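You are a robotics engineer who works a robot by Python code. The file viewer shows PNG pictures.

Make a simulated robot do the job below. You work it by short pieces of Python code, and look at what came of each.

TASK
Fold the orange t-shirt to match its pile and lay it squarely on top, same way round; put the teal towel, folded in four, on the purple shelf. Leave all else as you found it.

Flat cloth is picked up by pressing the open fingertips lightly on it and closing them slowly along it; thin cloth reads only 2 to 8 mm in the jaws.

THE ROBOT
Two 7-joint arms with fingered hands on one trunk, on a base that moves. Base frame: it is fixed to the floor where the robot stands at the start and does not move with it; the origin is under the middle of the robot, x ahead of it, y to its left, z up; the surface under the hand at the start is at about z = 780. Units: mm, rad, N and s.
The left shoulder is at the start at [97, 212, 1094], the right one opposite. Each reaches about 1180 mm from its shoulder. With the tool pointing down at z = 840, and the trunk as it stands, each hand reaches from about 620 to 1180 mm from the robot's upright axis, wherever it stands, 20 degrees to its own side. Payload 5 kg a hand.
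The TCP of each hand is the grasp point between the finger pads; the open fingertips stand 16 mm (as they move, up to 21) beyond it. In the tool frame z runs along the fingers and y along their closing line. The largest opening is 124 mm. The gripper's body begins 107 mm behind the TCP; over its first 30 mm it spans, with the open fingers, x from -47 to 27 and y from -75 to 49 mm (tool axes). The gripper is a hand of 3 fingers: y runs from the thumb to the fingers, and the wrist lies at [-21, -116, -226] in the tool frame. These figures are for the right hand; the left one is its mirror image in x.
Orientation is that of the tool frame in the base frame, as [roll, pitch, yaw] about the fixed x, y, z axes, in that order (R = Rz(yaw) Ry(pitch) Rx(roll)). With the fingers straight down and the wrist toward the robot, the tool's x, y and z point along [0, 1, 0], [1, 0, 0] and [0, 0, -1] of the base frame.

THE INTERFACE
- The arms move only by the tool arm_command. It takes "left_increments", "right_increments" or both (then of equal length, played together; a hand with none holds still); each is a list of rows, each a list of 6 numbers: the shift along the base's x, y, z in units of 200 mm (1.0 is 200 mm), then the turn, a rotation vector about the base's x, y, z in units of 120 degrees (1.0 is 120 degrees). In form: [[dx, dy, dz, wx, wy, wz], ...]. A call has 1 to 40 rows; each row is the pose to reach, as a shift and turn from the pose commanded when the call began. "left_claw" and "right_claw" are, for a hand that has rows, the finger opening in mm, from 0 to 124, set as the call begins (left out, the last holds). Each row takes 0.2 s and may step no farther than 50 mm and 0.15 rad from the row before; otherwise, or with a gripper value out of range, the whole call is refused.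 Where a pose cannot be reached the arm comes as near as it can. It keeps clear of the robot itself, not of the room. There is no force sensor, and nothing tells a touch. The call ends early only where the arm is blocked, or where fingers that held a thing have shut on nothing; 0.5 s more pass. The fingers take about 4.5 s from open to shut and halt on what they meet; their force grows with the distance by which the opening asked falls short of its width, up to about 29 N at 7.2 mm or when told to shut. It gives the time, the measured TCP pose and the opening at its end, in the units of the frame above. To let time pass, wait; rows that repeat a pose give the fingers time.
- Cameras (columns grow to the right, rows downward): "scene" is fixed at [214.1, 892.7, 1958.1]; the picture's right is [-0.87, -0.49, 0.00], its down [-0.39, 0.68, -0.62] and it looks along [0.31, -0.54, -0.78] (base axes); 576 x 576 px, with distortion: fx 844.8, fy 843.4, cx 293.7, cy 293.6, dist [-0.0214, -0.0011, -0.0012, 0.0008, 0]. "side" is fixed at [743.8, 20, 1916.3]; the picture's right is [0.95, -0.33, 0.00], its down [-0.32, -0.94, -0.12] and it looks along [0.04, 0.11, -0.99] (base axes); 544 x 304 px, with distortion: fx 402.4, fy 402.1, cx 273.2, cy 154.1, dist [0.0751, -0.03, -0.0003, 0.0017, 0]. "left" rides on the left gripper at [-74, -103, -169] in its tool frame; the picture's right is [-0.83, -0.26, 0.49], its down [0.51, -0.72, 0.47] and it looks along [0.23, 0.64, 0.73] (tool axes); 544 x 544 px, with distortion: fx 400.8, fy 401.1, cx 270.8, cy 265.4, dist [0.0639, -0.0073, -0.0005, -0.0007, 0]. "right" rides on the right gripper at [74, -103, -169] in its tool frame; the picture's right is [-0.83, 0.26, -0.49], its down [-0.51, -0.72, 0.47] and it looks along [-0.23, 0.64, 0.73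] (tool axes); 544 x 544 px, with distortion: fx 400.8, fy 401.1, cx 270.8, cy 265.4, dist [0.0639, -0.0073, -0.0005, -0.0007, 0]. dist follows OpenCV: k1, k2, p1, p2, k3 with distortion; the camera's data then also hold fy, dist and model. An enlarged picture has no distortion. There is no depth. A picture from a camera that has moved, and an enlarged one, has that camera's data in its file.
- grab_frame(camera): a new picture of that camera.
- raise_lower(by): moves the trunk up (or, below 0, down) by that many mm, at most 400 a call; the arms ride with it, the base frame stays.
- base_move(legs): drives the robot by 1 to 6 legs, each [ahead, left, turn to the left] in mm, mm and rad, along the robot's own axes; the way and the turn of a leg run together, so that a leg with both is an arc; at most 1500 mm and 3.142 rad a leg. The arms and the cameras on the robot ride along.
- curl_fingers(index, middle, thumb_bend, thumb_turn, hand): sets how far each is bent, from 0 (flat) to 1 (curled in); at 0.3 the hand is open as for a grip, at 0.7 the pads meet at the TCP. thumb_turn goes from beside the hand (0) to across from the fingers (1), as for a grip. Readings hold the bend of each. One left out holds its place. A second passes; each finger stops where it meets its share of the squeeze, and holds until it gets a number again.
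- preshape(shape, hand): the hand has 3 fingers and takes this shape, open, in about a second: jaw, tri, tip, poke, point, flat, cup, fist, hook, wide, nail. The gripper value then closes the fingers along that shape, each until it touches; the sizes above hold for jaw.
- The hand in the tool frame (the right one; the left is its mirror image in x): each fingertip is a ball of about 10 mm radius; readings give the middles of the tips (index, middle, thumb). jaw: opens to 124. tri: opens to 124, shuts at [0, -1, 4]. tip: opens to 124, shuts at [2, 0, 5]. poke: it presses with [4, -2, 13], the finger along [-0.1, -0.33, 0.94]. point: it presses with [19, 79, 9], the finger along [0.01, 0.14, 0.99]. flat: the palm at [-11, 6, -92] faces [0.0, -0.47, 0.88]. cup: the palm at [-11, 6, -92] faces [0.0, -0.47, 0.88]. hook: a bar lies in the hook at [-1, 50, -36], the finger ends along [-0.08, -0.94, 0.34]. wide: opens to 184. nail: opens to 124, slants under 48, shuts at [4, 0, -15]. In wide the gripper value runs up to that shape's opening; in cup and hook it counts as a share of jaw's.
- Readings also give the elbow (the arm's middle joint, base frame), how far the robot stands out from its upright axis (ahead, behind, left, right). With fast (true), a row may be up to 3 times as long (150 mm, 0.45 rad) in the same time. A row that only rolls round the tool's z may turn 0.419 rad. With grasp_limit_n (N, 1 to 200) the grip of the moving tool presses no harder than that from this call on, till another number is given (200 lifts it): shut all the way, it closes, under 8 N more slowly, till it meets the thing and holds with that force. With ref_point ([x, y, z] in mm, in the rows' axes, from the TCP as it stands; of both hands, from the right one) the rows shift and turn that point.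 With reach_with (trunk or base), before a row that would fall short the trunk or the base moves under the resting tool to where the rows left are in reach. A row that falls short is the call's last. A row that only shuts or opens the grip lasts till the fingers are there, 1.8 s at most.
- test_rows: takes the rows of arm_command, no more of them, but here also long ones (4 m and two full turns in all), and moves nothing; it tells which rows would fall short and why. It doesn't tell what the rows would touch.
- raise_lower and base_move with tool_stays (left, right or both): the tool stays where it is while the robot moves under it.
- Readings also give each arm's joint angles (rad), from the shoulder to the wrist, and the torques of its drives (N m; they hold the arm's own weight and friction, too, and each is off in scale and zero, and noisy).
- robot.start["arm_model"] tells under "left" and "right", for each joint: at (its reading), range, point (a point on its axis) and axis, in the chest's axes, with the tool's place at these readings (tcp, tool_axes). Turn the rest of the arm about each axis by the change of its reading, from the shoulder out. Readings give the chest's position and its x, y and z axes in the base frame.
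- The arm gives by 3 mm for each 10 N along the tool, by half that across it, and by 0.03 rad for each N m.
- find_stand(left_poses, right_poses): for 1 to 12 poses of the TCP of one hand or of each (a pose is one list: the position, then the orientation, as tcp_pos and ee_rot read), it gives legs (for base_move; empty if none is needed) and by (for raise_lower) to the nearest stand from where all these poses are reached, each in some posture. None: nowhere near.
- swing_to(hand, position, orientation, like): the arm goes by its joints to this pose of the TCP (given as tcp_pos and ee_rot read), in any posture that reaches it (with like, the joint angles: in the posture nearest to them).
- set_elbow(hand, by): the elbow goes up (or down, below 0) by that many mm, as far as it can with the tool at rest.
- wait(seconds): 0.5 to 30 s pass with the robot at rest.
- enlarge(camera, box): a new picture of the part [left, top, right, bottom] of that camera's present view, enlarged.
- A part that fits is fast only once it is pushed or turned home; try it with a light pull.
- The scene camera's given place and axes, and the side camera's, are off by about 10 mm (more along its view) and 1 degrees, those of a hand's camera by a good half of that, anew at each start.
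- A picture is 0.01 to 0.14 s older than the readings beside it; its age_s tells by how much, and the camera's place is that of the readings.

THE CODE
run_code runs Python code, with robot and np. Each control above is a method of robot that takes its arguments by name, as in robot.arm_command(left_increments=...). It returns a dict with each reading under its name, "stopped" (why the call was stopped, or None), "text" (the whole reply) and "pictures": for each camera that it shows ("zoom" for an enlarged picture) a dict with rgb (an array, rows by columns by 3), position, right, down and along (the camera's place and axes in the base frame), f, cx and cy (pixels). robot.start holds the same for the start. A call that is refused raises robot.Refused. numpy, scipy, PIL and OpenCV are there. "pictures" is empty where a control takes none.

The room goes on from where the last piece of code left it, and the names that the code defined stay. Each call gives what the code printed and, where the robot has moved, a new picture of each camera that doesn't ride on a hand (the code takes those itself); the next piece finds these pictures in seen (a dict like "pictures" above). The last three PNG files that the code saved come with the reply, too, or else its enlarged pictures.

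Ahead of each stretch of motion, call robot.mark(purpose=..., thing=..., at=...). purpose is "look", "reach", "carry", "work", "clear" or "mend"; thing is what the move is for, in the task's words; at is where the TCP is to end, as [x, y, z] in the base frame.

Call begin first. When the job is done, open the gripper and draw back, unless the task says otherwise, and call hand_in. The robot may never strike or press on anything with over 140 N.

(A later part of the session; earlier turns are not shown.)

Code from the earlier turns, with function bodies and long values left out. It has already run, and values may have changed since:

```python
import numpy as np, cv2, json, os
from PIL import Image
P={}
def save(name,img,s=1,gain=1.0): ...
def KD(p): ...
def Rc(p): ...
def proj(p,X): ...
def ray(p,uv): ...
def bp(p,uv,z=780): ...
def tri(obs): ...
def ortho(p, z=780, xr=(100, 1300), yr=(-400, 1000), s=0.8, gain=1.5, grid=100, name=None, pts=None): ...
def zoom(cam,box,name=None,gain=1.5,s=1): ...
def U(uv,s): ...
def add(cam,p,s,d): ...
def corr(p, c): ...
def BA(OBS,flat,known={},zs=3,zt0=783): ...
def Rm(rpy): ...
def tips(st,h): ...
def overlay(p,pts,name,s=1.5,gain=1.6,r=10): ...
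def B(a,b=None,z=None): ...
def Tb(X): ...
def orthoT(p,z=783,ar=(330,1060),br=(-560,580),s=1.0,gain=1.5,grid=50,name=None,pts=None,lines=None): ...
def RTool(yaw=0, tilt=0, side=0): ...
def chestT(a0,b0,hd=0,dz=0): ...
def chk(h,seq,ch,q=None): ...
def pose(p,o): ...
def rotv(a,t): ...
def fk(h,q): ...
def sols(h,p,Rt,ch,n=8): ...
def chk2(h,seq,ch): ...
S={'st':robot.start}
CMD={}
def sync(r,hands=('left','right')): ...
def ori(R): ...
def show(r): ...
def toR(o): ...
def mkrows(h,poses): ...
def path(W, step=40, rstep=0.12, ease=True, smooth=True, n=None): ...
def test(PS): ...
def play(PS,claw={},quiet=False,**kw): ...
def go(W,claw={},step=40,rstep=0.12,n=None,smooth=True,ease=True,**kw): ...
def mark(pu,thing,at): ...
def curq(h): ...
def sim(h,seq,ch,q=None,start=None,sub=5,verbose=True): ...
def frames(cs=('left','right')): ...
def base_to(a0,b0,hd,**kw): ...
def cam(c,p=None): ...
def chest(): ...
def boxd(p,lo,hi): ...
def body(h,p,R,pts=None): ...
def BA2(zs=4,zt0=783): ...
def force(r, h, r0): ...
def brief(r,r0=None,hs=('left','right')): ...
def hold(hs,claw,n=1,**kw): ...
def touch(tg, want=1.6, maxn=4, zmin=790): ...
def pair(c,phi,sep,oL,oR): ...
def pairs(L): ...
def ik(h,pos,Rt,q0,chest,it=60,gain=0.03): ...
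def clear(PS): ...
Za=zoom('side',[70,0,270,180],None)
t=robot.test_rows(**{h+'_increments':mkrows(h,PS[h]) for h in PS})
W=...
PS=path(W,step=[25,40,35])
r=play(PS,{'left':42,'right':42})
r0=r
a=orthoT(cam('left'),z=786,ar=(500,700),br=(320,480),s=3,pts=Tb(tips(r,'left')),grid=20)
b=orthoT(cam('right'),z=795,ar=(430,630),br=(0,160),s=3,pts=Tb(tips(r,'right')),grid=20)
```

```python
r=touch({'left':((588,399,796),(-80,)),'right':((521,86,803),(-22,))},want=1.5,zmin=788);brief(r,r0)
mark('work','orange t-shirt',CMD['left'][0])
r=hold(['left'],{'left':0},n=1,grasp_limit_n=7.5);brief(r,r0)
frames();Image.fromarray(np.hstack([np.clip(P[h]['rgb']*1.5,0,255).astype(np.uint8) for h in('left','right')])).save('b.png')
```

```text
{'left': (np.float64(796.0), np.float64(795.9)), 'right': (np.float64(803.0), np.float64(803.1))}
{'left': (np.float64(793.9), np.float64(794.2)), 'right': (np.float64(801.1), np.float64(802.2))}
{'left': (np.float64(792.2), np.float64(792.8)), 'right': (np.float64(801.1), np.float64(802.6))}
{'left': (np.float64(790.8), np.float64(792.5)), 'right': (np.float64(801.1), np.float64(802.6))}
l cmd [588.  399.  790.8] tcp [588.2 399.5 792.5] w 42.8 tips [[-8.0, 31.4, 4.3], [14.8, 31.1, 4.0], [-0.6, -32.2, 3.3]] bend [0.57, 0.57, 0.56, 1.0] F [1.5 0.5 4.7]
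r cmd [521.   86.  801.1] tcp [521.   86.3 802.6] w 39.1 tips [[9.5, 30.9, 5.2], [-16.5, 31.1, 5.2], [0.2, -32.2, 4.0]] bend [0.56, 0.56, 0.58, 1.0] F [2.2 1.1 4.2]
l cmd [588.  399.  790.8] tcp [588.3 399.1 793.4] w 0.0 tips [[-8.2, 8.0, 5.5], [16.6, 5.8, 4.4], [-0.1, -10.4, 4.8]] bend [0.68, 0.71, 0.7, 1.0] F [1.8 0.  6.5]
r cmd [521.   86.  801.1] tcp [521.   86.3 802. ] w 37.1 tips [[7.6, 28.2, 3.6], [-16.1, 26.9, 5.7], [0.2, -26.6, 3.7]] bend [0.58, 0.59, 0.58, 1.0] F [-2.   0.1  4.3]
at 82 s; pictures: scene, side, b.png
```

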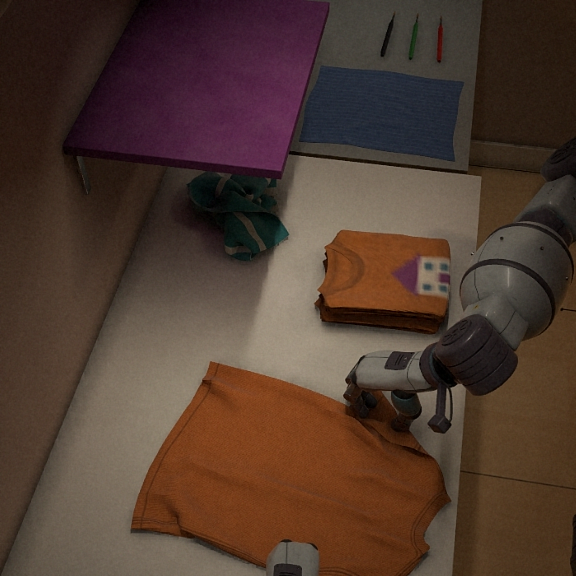

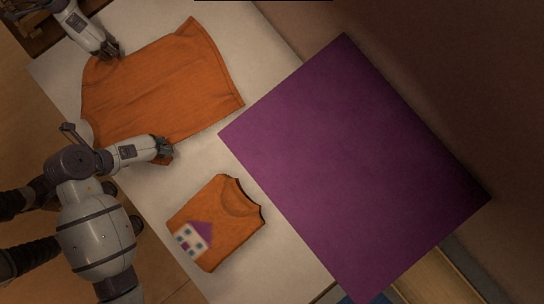

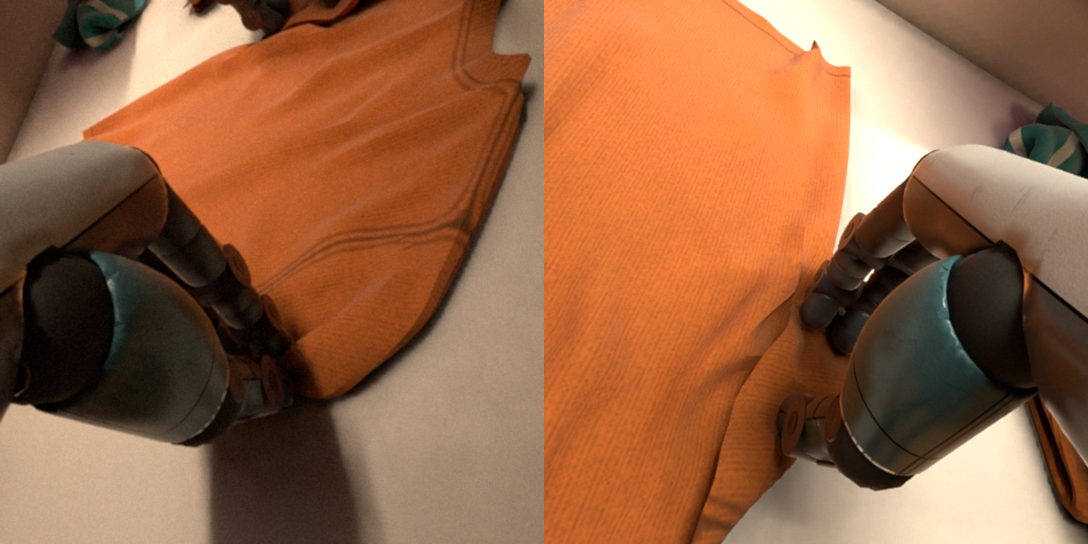

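```python
W={'left':[((574,412,800),(-82,)),((556,430,800),(-86,))],'right':[((485,46,800),(-22,)),((448,2,798),(-20,))]}
PS=path(W,step=12);clear(PS);t=robot.test_rows(**{h+'_increments':mkrows(h,PS[h]) for h in PS});print(t['text'][:100])
mark('mend','orange t-shirt',(448,2,798))
r=play(PS);brief(r,r0)
frames(('left','right','scene','side'))
Za=zoom('side',[70,0,270,180],None)
Zb=zoom('scene',[300,330,500,530],'b.png',1.7,1.7)
orthoT(cam('side',Za),z=790,ar=(350,950),br=(-80,520),s=1.6,name='c.png')
Image.fromarray(np.hstack([np.clip(P[h]['rgb']*1.5,0,255).astype(np.uint8) for h in('left','right')])).save('a.png')
```

```text
left rows 12 ikerr 0 margin 0.62 shelf 475 @ 0 shelf2 46 wall 352 elb [ 204.  792. 1078.]
right rows 12 ikerr 0 margin 0.13 shelf 262 @ 0 shelf2 420 wall 446 elb [ 169. -389. 1058.]
arms apart 183 @ 0
every row is in reach
left fingertips at the last pose, as now bent (base frame): [[370.0, 584.0, 79
l tcp [556.2 430.4 800.1] ori [-85.8   0.1  -0.1] w 0.0 elb [ 204.  792. 1076.] q [ 0.61  0.97 -0.7   1.89  1.48 -1.1  -0.99] tq [27.6 21.9 19.7  8.9  0.2  0.2  0.8]
r tcp [449.4   3.3 800.6] ori [-20.    0.5   0.2] w 43.5 elb [ 172. -390. 1059.] q [ 0.55  0.97 -1.13  2.39 -0.02 -1.57  1.6 ] tq [14.8 14.8  8.5  4.8 -0.  -0.6 -0. ]
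l cmd [556. 430. 800.] tcp [556.2 430.4 800.1] w 0.0 tips [[-9.1, 9.6, 6.4], [16.6, 5.8, 4.4], [0.0, -10.6, 4.9]] bend [0.67, 0.71, 0.7, 1.0] F [ 3.4 -5.1 -1.4]
r cmd [448.   2. 798.] tcp [449.4   3.3 800.6] w 43.5 tips [[8.6, 30.8, 5.0], [-16.2, 32.9, 4.8], [0.5, -31.9, 3.0]] bend [0.56, 0.55, 0.56, 1.0] F [15.4 13.9  4.7]
at 85 s; pictures: scene, side, b.png, c.png, a.png
```

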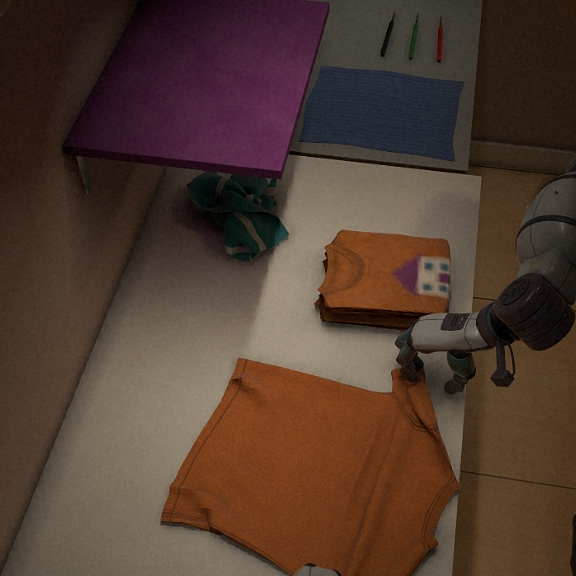

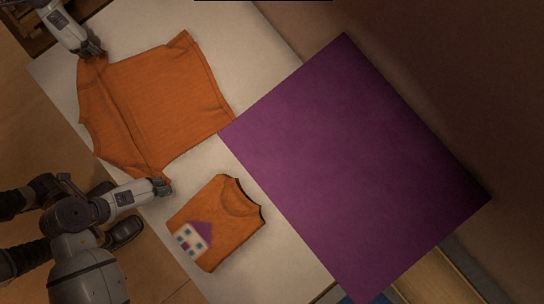

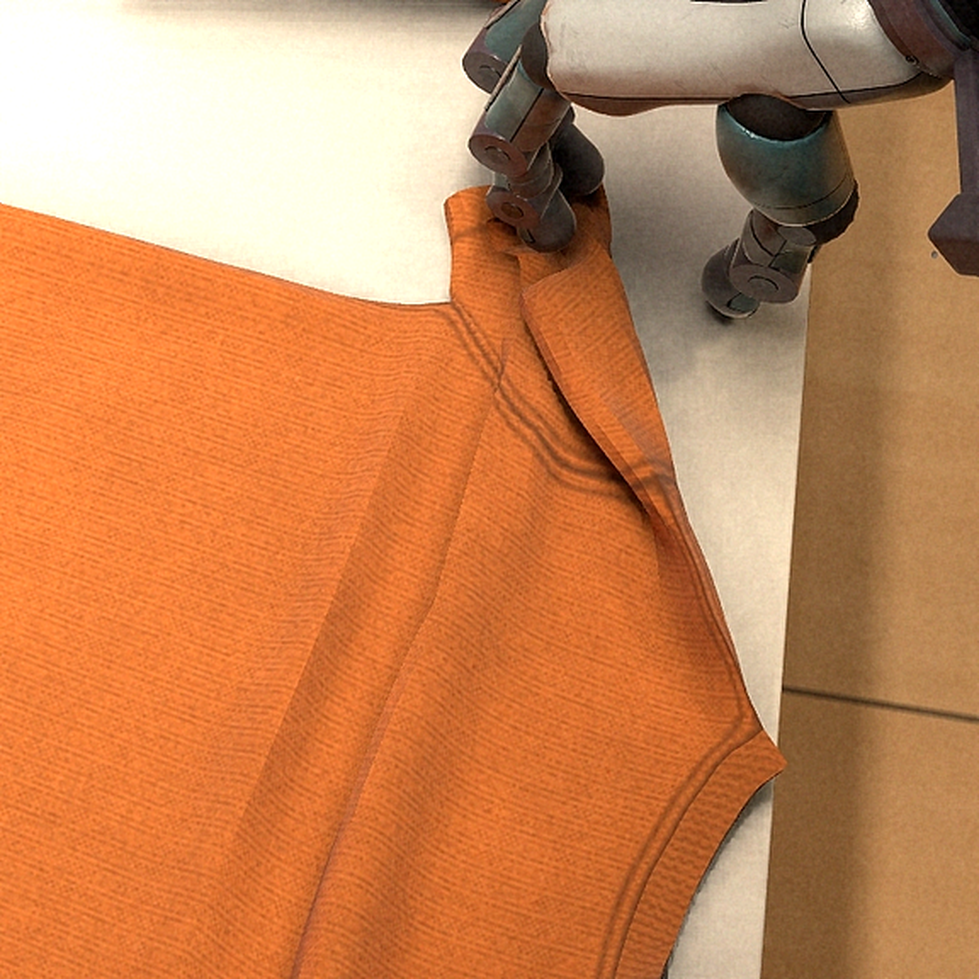

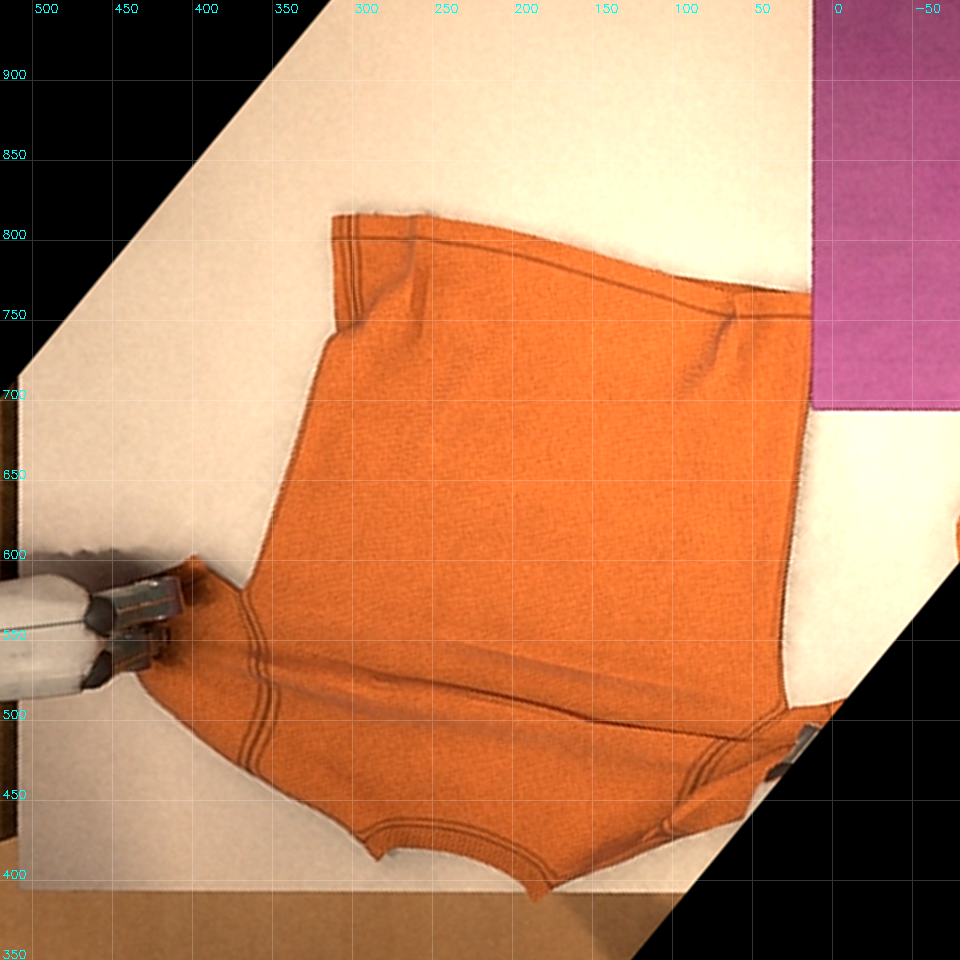

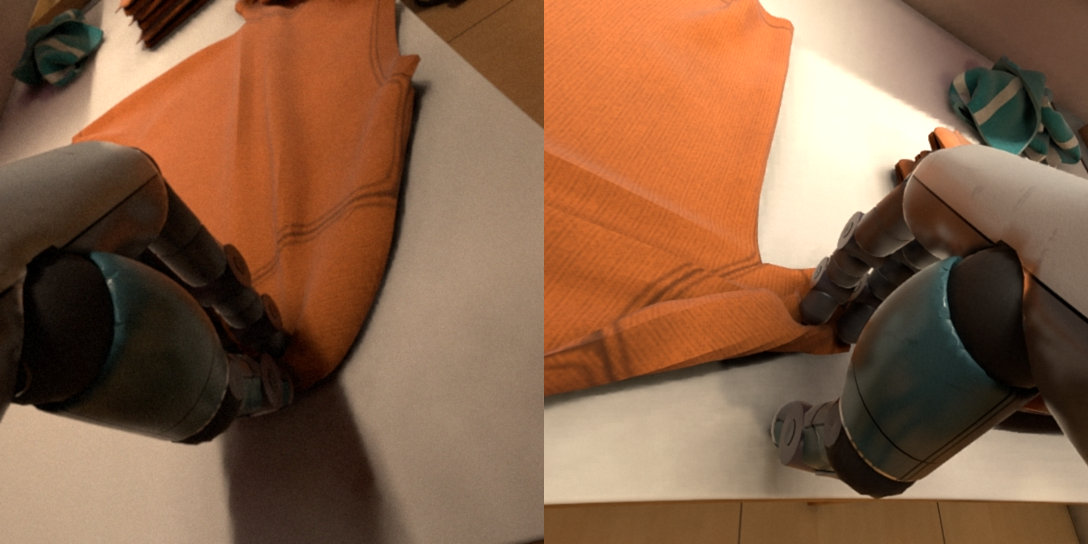

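```python
mark('clear','orange t-shirt',(556,430,830))
r=play({'left':[CMD['left']]},{'left':36},quiet=True)
W={'left':[((556,432,835),(-84,)),((660,380,880),(-55,)),((778,282,830),(-32,))],'right':[((446,0,830),(-18,)),((600,30,890),(5,)),((742,58,830),(12,))]}
PS=path(W,step=[20,42,42]);clear(PS);t=robot.test_rows(**{h+'_increments':mkrows(h,PS[h]) for h in PS});print(t['text'][:100])
PS2={'left':PS['left']+[(np.array([885,340,795.]),RTool(-25))],'right':PS['right']+[(np.array([885,100,799.]),RTool(12))]};clear(PS2)
```

```text
left rows 12 ikerr 0 margin 0.53 shelf 340 @ 11 shelf2 22 wall 177 elb [340. 625. 998.]
right rows 12 ikerr 0 margin 0.06 shelf 51 @ 11 shelf2 430 wall 216 elb [ 338. -317. 1077.]
arms apart 111 @ 11
every row is in reach
left fingertips at the last pose, as now bent (base frame): [[659.0, 518.0, 82
left rows 13 ikerr 0 margin 0.53 shelf 340 @ 11 shelf2 22 wall 71 elb [ 386.  591. 1018.]
right rows 13 ikerr 0 margin 0.06 shelf 21 @ 12 shelf2 394 wall 73 elb [ 424. -209. 1074.]
arms apart 110 @ 12
at 87 s; pictures: scene, side
```

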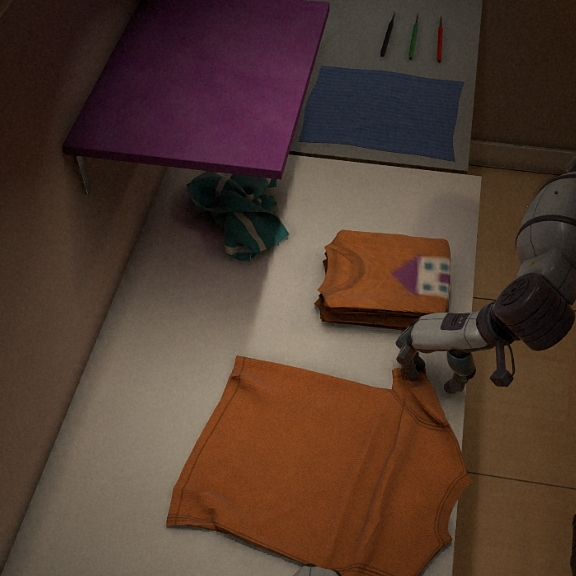

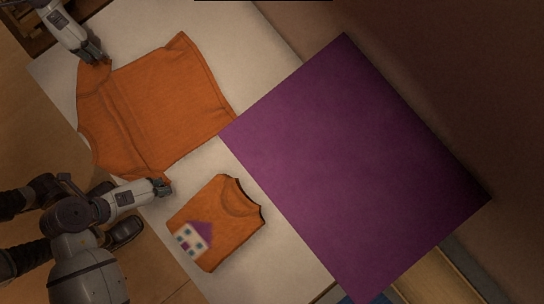

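```python
mark('reach','orange t-shirt',(742,58,800))
r=play(PS,{'left':30,'right':30});r0=r
def look(ar=(350,950),br=(-80,520),z=788,pts=None,hands=True):
    global Za,Zb
    frames(('left','right','scene','side'))
    Za=zoom('side',[70,0,270,180],None)
    a=orthoT(cam('side',Za),z=z,ar=ar,br=br,s=1.3,pts=pts);b=orthoT(cam('scene'),z=z,ar=ar,br=br,s=1.3,pts=pts)
    Image.fromarray(np.hstack([a,b])).save('c.png')
    if hands: Image.fromarray(np.hstack([np.clip(P[h]['rgb']*1.5,0,255).astype(np.uint8) for h in('left','right')])).save('a.png')
def tipsT(): return Tb(np.r_[tips(S['st'],'left'),tips(S['st'],'right')])
look(pts=tipsT())
```

```text
l tcp [778.1 282.7 828.8] ori [-32.   -0.3   0.2] w 32.0 elb [338. 623. 997.] q [ 0.85  0.51 -0.74  1.65  0.66 -1.13  0.15] tq [39.6  5.7 16.8 13.  -0.5  1.   0.7]
r tcp [742.6  58.1 829.2] ori [12.1 -0.1 -0.2] w 32.0 elb [ 338. -315. 1075.] q [ 1.01  0.74 -1.09  1.81  0.53 -1.09  0.8 ] tq [48.3  6.9 16.8  4.8 -0.9  1.4  0.4]
at 90 s; pictures: scene, side, c.png, a.png
```

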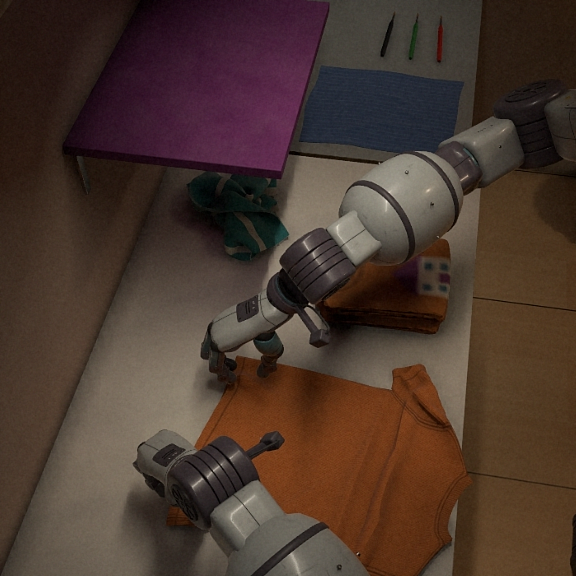

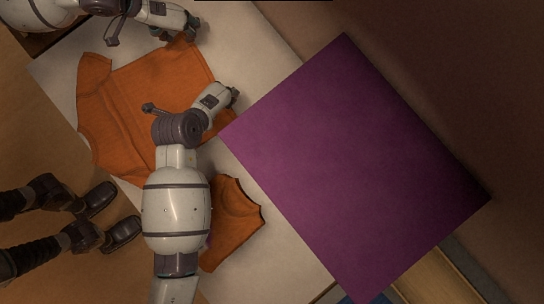

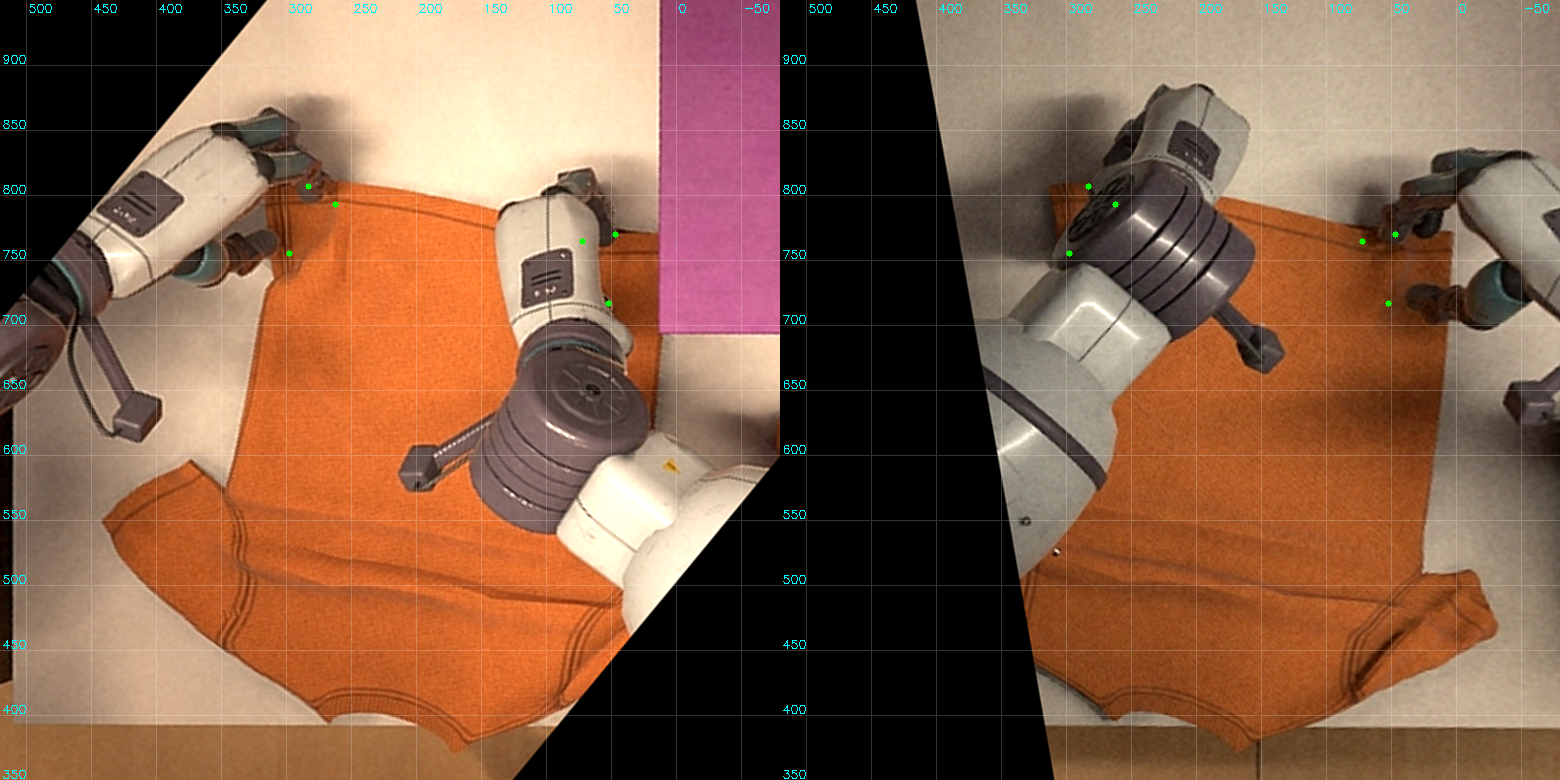

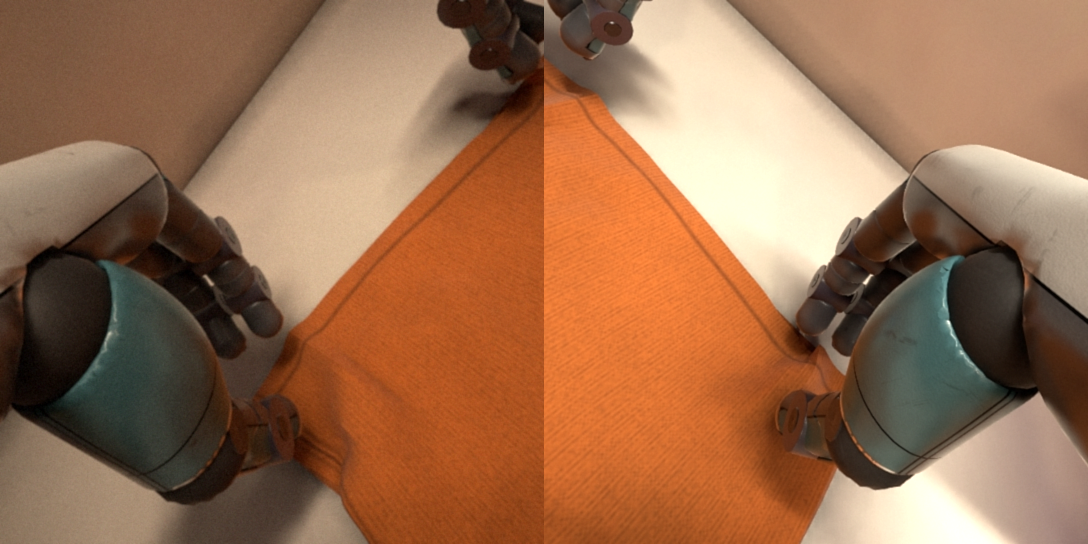

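```python
r=go({'left':[((777,296,806),(-20,))],'right':[((736,30,812),(8,))]},step=20,quiet=True)
r=touch({'left':((777,296,791.5),(-20,)),'right':((736,30,799),(8,))},want=1.8,zmin=787);brief(r,r0)
zl,zr=CMD['left'][0][2],CMD['right'][0][2]
W={'left':[((876,366,zl),(-12,))],'right':[((868,76,zr),(16,))]}
PS=path(W,step=16);clear(PS)
mark('mend','orange t-shirt',(868,76,zr))
r=play(PS);brief(r,r0)
look()
```

```text
{'left': (np.float64(791.5), np.float64(792.9)), 'right': (np.float64(799.0), np.float64(800.3))}
l cmd [777.  296.  791.5] tcp [777.3 296.3 792.9] w 30.6 tips [[-9.0, 23.5, 4.7], [15.7, 24.4, 4.1], [-0.2, -25.6, 3.4]] bend [0.61, 0.61, 0.6, 1.0] F [1.5 1.1 7.2]
r cmd [736.  30. 799.] tcp [736.6  30.  800.3] w 28.2 tips [[8.8, 20.6, 3.3], [-16.0, 22.0, 4.0], [0.3, -20.2, 2.4]] bend [0.64, 0.62, 0.62, 1.0] F [6.5 1.9 3.7]
left rows 11 ikerr 0 margin 0.85 shelf 346 @ 0 shelf2 40 wall 82 elb [ 365.  597. 1003.]
right rows 11 ikerr 0 margin 0.74 shelf 16 @ 10 shelf2 425 wall 89 elb [ 408. -237. 1077.]
arms apart 121 @ 0
l tcp [875.8 365.6 792.9] ori [-12.1  -0.2  -0.1] w 31.3 elb [ 366.  595. 1002.] q [ 0.91  0.44 -0.66  1.36  0.52 -1.05  0.31] tq [41.6  7.4 15.  11.3 -1.3  0.9  0.7]
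r tcp [867.9  76.6 801.5] ori [15.9  0.   0.2] w 23.8 elb [ 409. -238. 1078.] q [ 1.14  0.55 -1.12  1.38  0.68 -0.92  0.55] tq [53.2  6.1 14.9  4.  -0.6  1.2  0.2]
l cmd [876.  366.  791.5] tcp [875.8 365.6 792.9] w 31.3 tips [[-7.8, 25.2, 5.7], [15.7, 24.4, 4.1], [-0.2, -25.6, 3.4]] bend [0.6, 0.61, 0.6, 1.0] F [-4.5 -1.1  2.3]
r cmd [868.  76. 799.] tcp [867.9  76.6 801.5] w 23.8 tips [[8.7, 17.9, 5.5], [-15.5, 21.1, 4.0], [-0.3, -23.2, 2.8]] bend [0.65, 0.63, 0.62, 1.0] F [-4.7 -1.1  0.1]
at 95 s; pictures: scene, side, c.png, a.png
```

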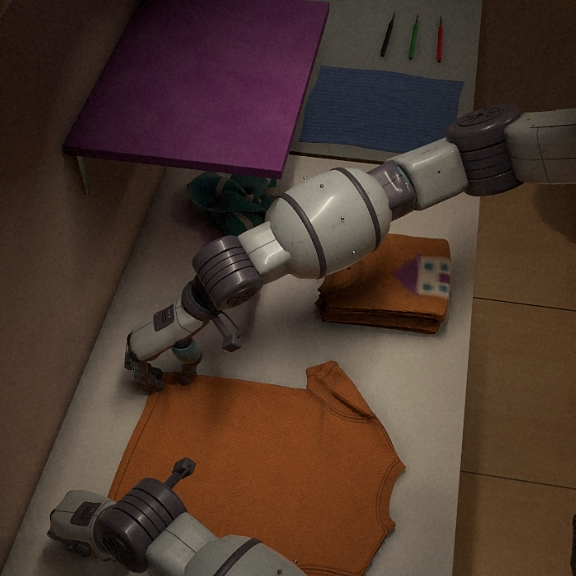

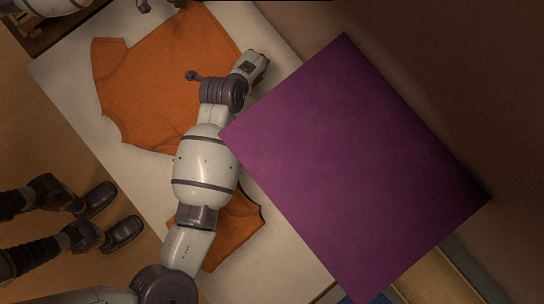

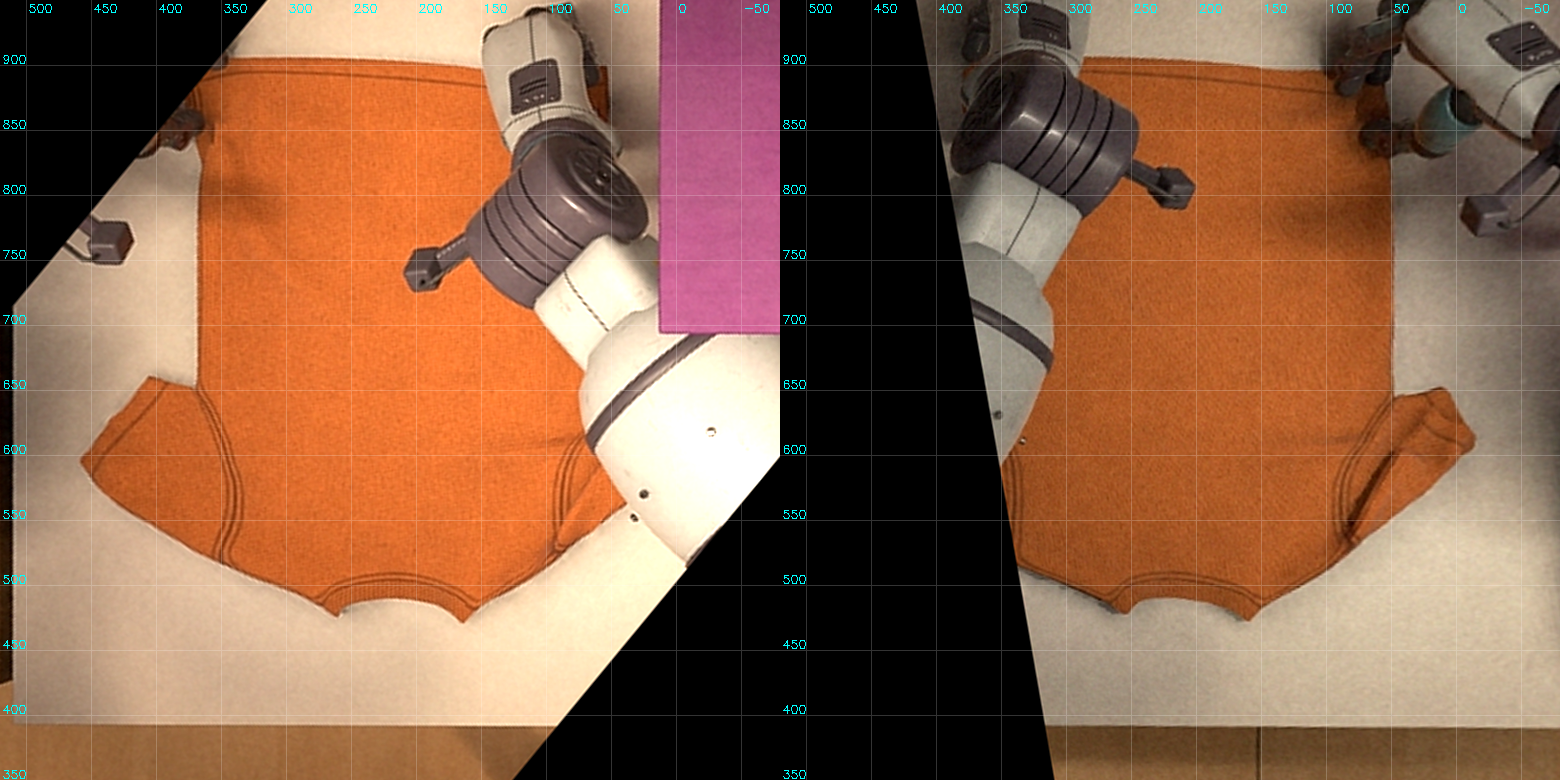

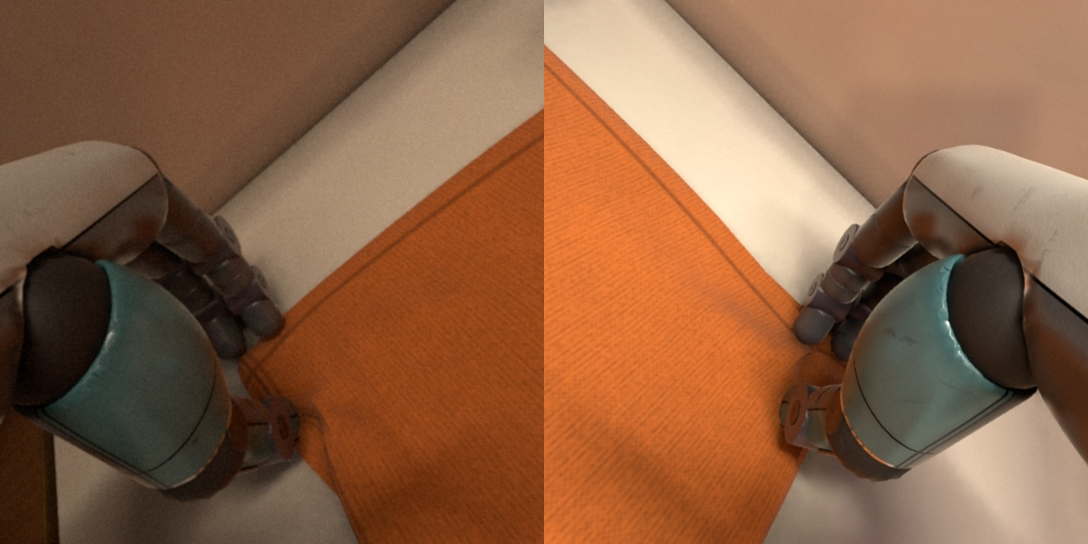

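```python
W={'left':[((875,365,830),(-14,)),((872,300,860),(-35,)),((876,150,850),(-62,)),((878,66,812),(-74,))],'right':[((866,76,835),(16,)),((730,70,865),(45,)),((628,35,855),(85,)),((618,18,822),(95,))]}
PS=path(W,step=[25,42,42,30]);clear(PS);t=robot.test_rows(**{h+'_increments':mkrows(h,PS[h]) for h in PS});print(t['text'][:100])
```

```text
left rows 18 ikerr 0 margin 0.44 shelf 184 @ 17 shelf2 10 wall 72 elb [ 481.  397. 1080.]
right rows 18 ikerr 0 margin 0.67 shelf -13 @ 2 shelf2 418 wall 89 elb [ 318. -375. 1139.]
arms apart 119 @ 17
every row is in reach
left fingertips at the last pose, as now bent (base frame): [[810.0, 339.0, 80
at 95 s; pictures: scene, side
```

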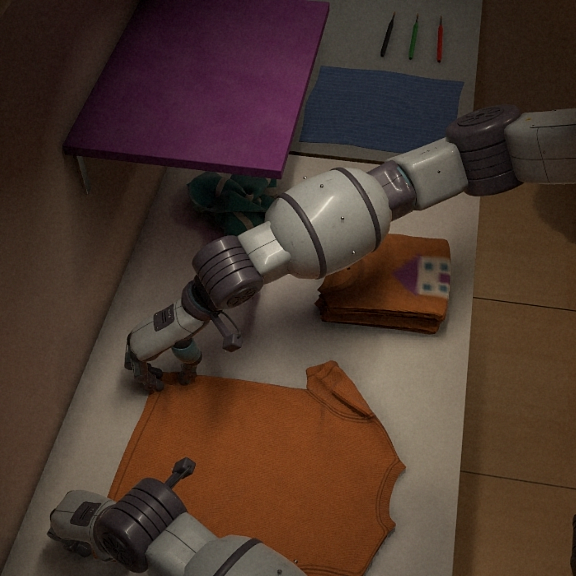

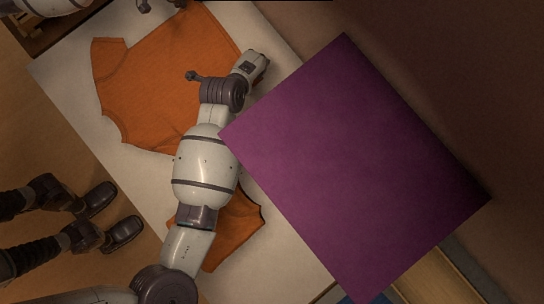

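```python
W={'left':[((874,362,815),(-12,)),((868,290,835),(-24,)),((874,150,835),(-58,)),((878,66,812),(-74,))],'right':[((858,86,817),(13,)),((735,108,832),(14,)),((632,62,842),(60,)),((618,18,822),(95,))]}
PS=path(W,step=[20,42,42,30]);clear(PS);t=robot.test_rows(**{h+'_increments':mkrows(h,PS[h]) for h in PS});print(t['text'][:100])
```

```text
left rows 19 ikerr 0 margin 0.44 shelf 184 @ 18 shelf2 31 wall 72 elb [ 481.  398. 1081.]
right rows 19 ikerr 0 margin 0.57 shelf 11 @ 1 shelf2 386 wall 91 elb [ 325. -378. 1155.]
arms apart 84 @ 7
every row is in reach
left fingertips at the last pose, as now bent (base frame): [[810.0, 339.0, 80
at 95 s; pictures: scene, side
```

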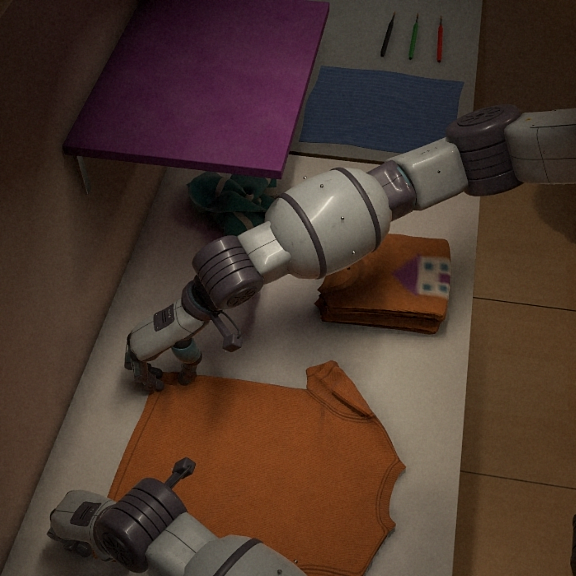

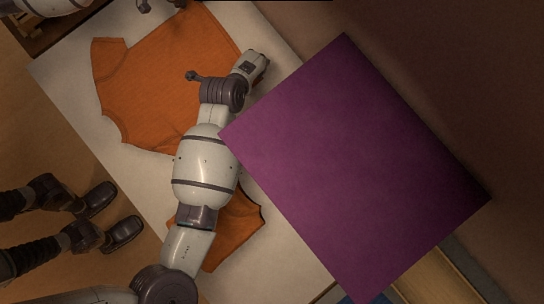

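```python
W={'left':[((876,365,808),(-12,)),((868,290,835),(-24,)),((874,150,835),(-58,)),((878,66,812),(-74,))],'right':[((866,79,812),(14,)),((735,108,832),(14,)),((632,62,842),(60,)),((618,18,822),(95,))]}
PS=path(W,step=[14,42,42,30]);clear(PS)
mark('reach','orange t-shirt',(618,18,800))
r=play(PS,{'left':28,'right':40});r0=r
def near(z=786,zr=None,s=3,half=90):
    frames();ims=[]
    for h in('left','right'):
        c=CMD[h][0];ims.append(orthoT(cam(h),z=z if h=='left' or zr is None else zr,ar=(int(c[0]-half),int(c[0]-half)+2*half),br=(int(c[1]-half),int(c[1]-half)+2*half),s=s,pts=Tb(tips(S['st'],h)),grid=20,gain=1.7))
    Image.fromarray(np.hstack(ims)).save('b.png')
look(pts=tipsT());near(785,792);print(tipsT().round(0))
```

```text
left rows 20 ikerr 0 margin 0.44 shelf 184 @ 19 shelf2 30 wall 72 elb [ 481.  398. 1081.]
right rows 20 ikerr 0 margin 0.57 shelf 10 @ 1 shelf2 387 wall 90 elb [ 325. -378. 1155.]
arms apart 84 @ 7
l tcp [878.5  66.2 811.5] ori [-74.   -0.3  -0.1] w 26.5 elb [ 481.  396. 1078.] q [ 1.22  0.03 -0.85  0.8   1.14 -1.09 -0.86] tq [52.8 -7.8 11.6 13.2  0.7  0.5  0.7]
r tcp [618.6  18.5 821.6] ori [95.  -0.1  0.1] w 40.5 elb [ 325. -376. 1150.] q [ 1.16  0.93 -1.28  1.74  1.71 -1.   -1.09] tq [43.5  9.9 17.5  3.3  1.3  1.1  0.4]
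[[877.  42. 807.]
 [899.  49. 806.]
 [872.  90. 808.]
 [608.  47. 817.]
 [632.  49. 818.]
 [621. -12. 819.]]
at 100 s; pictures: scene, side, c.png, a.png, b.png
```

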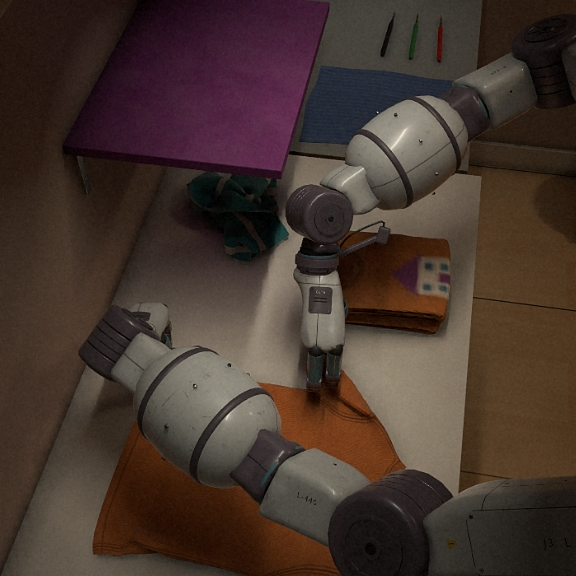

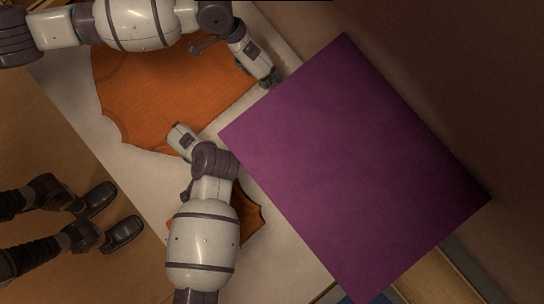

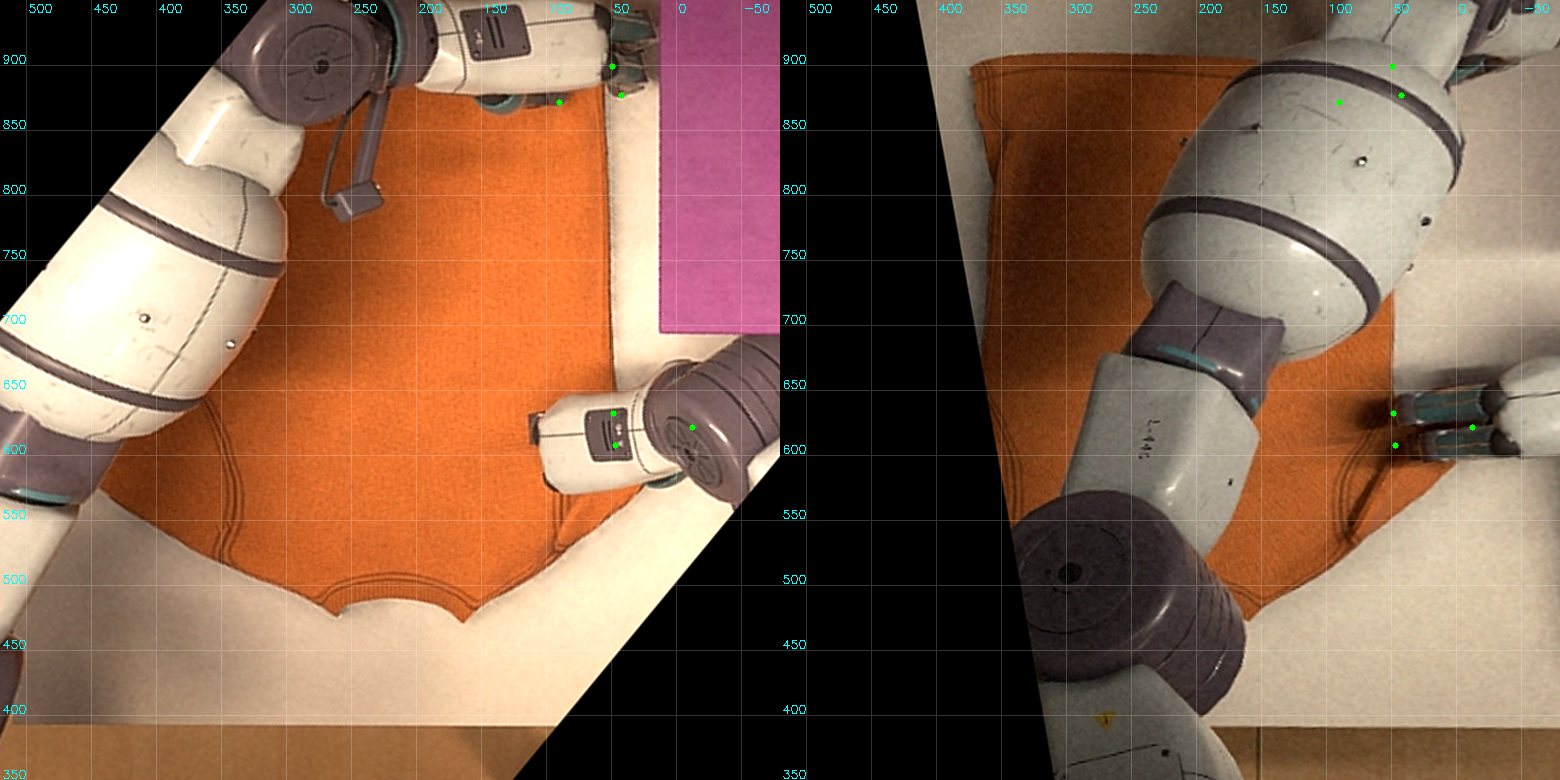

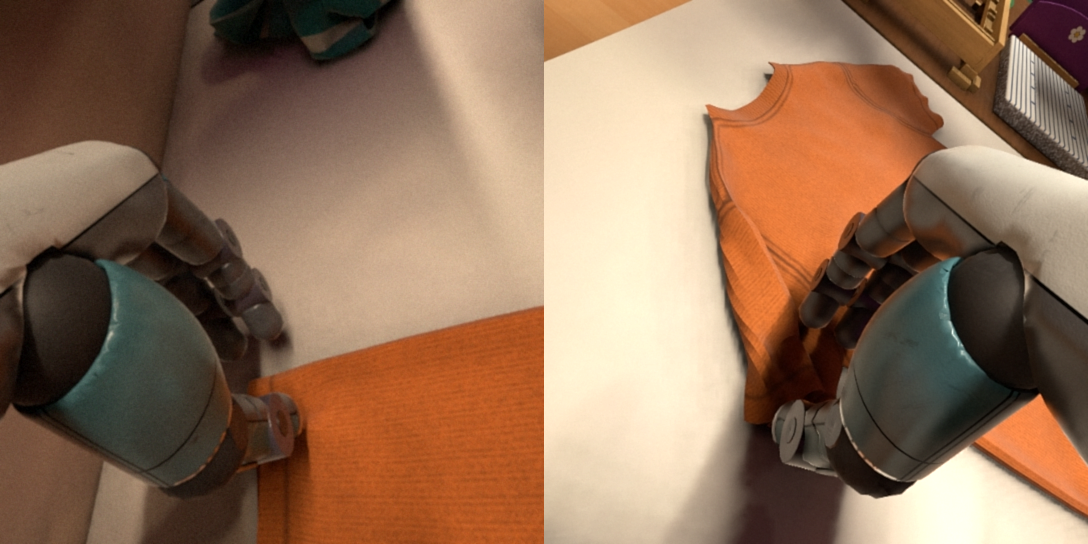

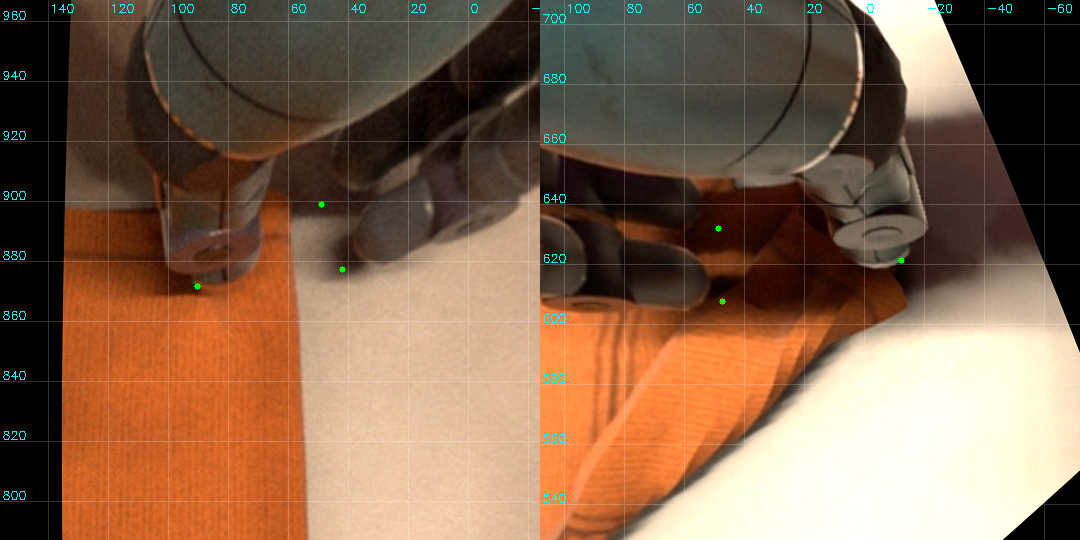

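```python
r=touch({'left':((870,71,792),(-76,)),'right':((614,12,801),(95,))},want=1.5,zmin=786);brief(r,r0)
def pinch(shift,n=7,lim=7.5):
    PS={h:[(CMD[h][0]+np.array(shift[h],float)*(k+1)/n,CMD[h][1]) for k in range(n)] for h in shift}
    r=play(PS,{h:0 for h in shift},quiet=True,grasp_limit_n=lim);return r
mark('work','orange t-shirt',(614,26,801))
r=pinch({'left':(-2,11,0),'right':(-1,14,0)});brief(r,r0);print(r['time_s'])
frames();Image.fromarray(np.hstack([np.clip(P[h]['rgb']*1.6,0,255).astype(np.uint8) for h in('left','right')])).save('a.png')
```

```text
{'left': (np.float64(792.0), np.float64(793.2)), 'right': (np.float64(801.0), np.float64(801.3))}
{'left': (np.float64(792.0), np.float64(793.4)), 'right': (np.float64(799.3), np.float64(801.2))}
l cmd [870.  71. 792.] tcp [870.8  71.3 793.4] w 26.9 tips [[-7.8, 23.0, 4.5], [15.1, 22.3, 5.0], [-0.8, -23.9, 4.2]] bend [0.61, 0.61, 0.61, 1.0] F [ 0.8 -0.6  4.8]
r cmd [614.   12.  799.3] tcp [614.4  12.5 801.2] w 40.5 tips [[8.3, 29.5, 4.6], [-16.0, 28.8, 3.5], [0.0, -30.9, 2.7]] bend [0.58, 0.58, 0.57, 1.0] F [-0.8 -0.9  6.8]
l cmd [868.  82. 792.] tcp [868.   81.3 793.9] w 0.0 tips [[-7.7, 5.9, 5.9], [14.3, 4.8, 5.9], [0.2, -10.4, 3.8]] bend [0.68, 0.71, 0.7, 1.0] F [ 0.3 -2.2  6.7]
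r cmd [613.   26.  799.3] tcp [613.5  26.5 801.9] w 0.0 tips [[8.0, 8.6, 5.8], [-15.8, 7.4, 5.4], [-0.3, -15.4, 5.5]] bend [0.69, 0.7, 0.69, 1.0] F [0.4 0.7 8. ]
103.9
at 104 s; pictures: scene, side, a.png
```

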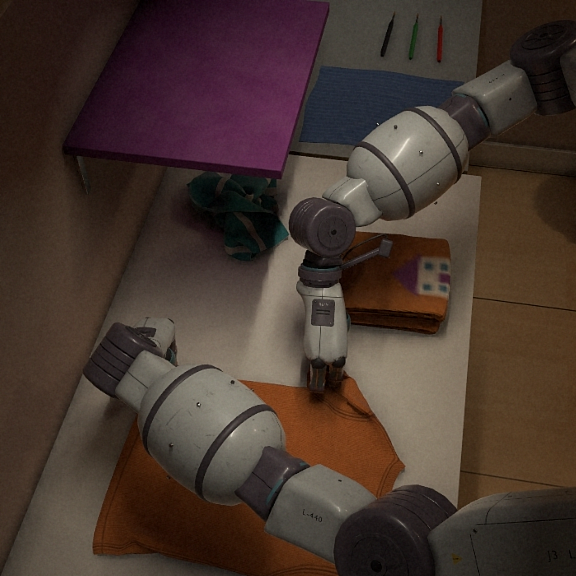

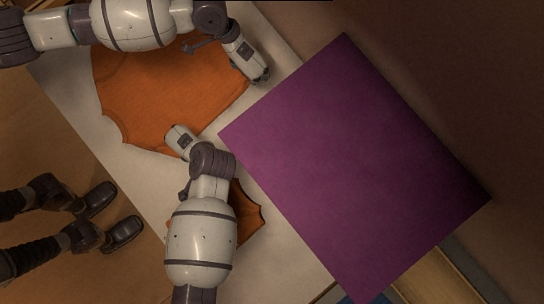

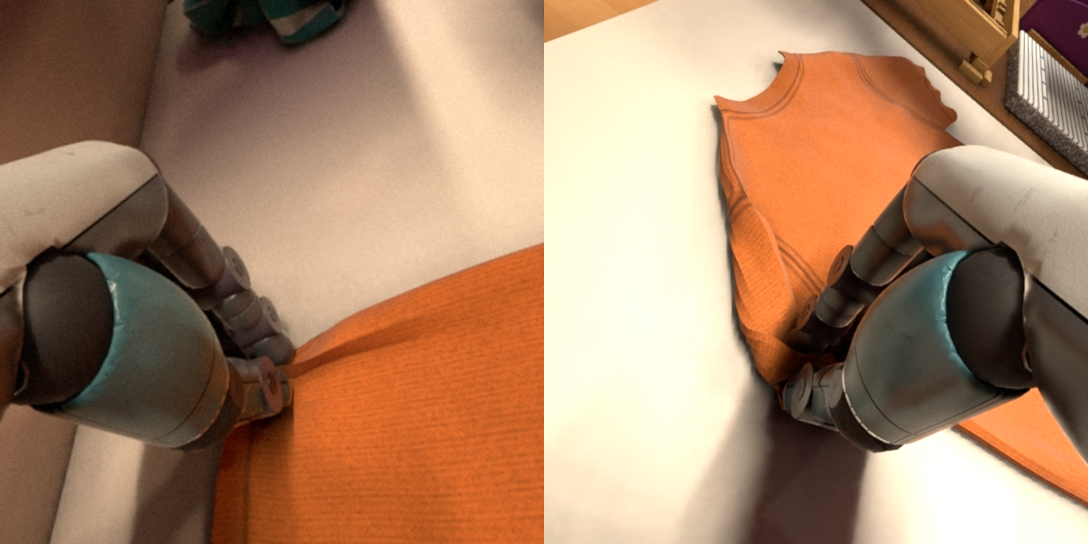

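```python
W={'left':[((869,95,808),(-78,3)),((870,125,818),(-82,10)),((871,152,811),(-86,18)),((871,165,803),(-88,22))],'right':[((615,55,838),(94,-2)),((617,118,868),(92,-8)),((619,178,842),(88,-15)),((620,208,814),(86,-18))]}
PS=path(W,step=17);clear(PS);t=robot.test_rows(**{h+'_increments':mkrows(h,PS[h]) for h in PS});print(t['text'][:100])
if 'every row is in reach' in t['text']:
    mark('work','orange t-shirt',(620,208,814))
    r=play(PS);brief(r)
    look(pts=tipsT())
```

```text
left rows 16 ikerr 0 margin 0.46 shelf 209 @ 0 shelf2 93 wall 55 elb [ 462.  454. 1054.]
right rows 16 ikerr 0 margin 0.67 shelf 5 @ 4 shelf2 306 wall 296 elb [ 446. -228. 1124.]
arms apart 56 @ 15
every row is in reach
left fingertips at the last pose, as now bent (base frame): [[757.0, 444.0, 80
l tcp [871.7 164.9 802.9] ori [-87.8  21.8   0.2] w 0.0 elb [ 461.  453. 1054.] q [ 1.13  0.14 -0.6   0.7   1.57 -1.25 -1.52] tq [51.6 -1.5  9.  13.5  1.3  0.   0.7]
r tcp [620.8 207.8 813.6] ori [ 86.  -17.9   0. ] w 0.0 elb [ 447. -228. 1125.] q [ 1.31  0.54 -1.47  1.73  1.2  -1.15 -0.34] tq [53.  -0.6 16.7  5.   0.4  1.2  0. ]
l cmd [871. 165. 803.] tcp [871.7 164.9 802.9] w 0.0 tips [[-7.7, 5.9, 5.9], [14.3, 4.8, 5.9], [-0.2, -10.1, 5.0]] bend [0.69, 0.71, 0.7, 1.0] F 
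r cmd [620. 208. 814.] tcp [620.8 207.8 813.6] w 0.0 tips [[9.1, 6.8, 6.2], [-14.6, 7.6, 5.8], [-0.4, -13.9, 4.6]] bend [0.68, 0.7, 0.7, 1.0] F
at 108 s; pictures: scene, side, c.png, a.png
```

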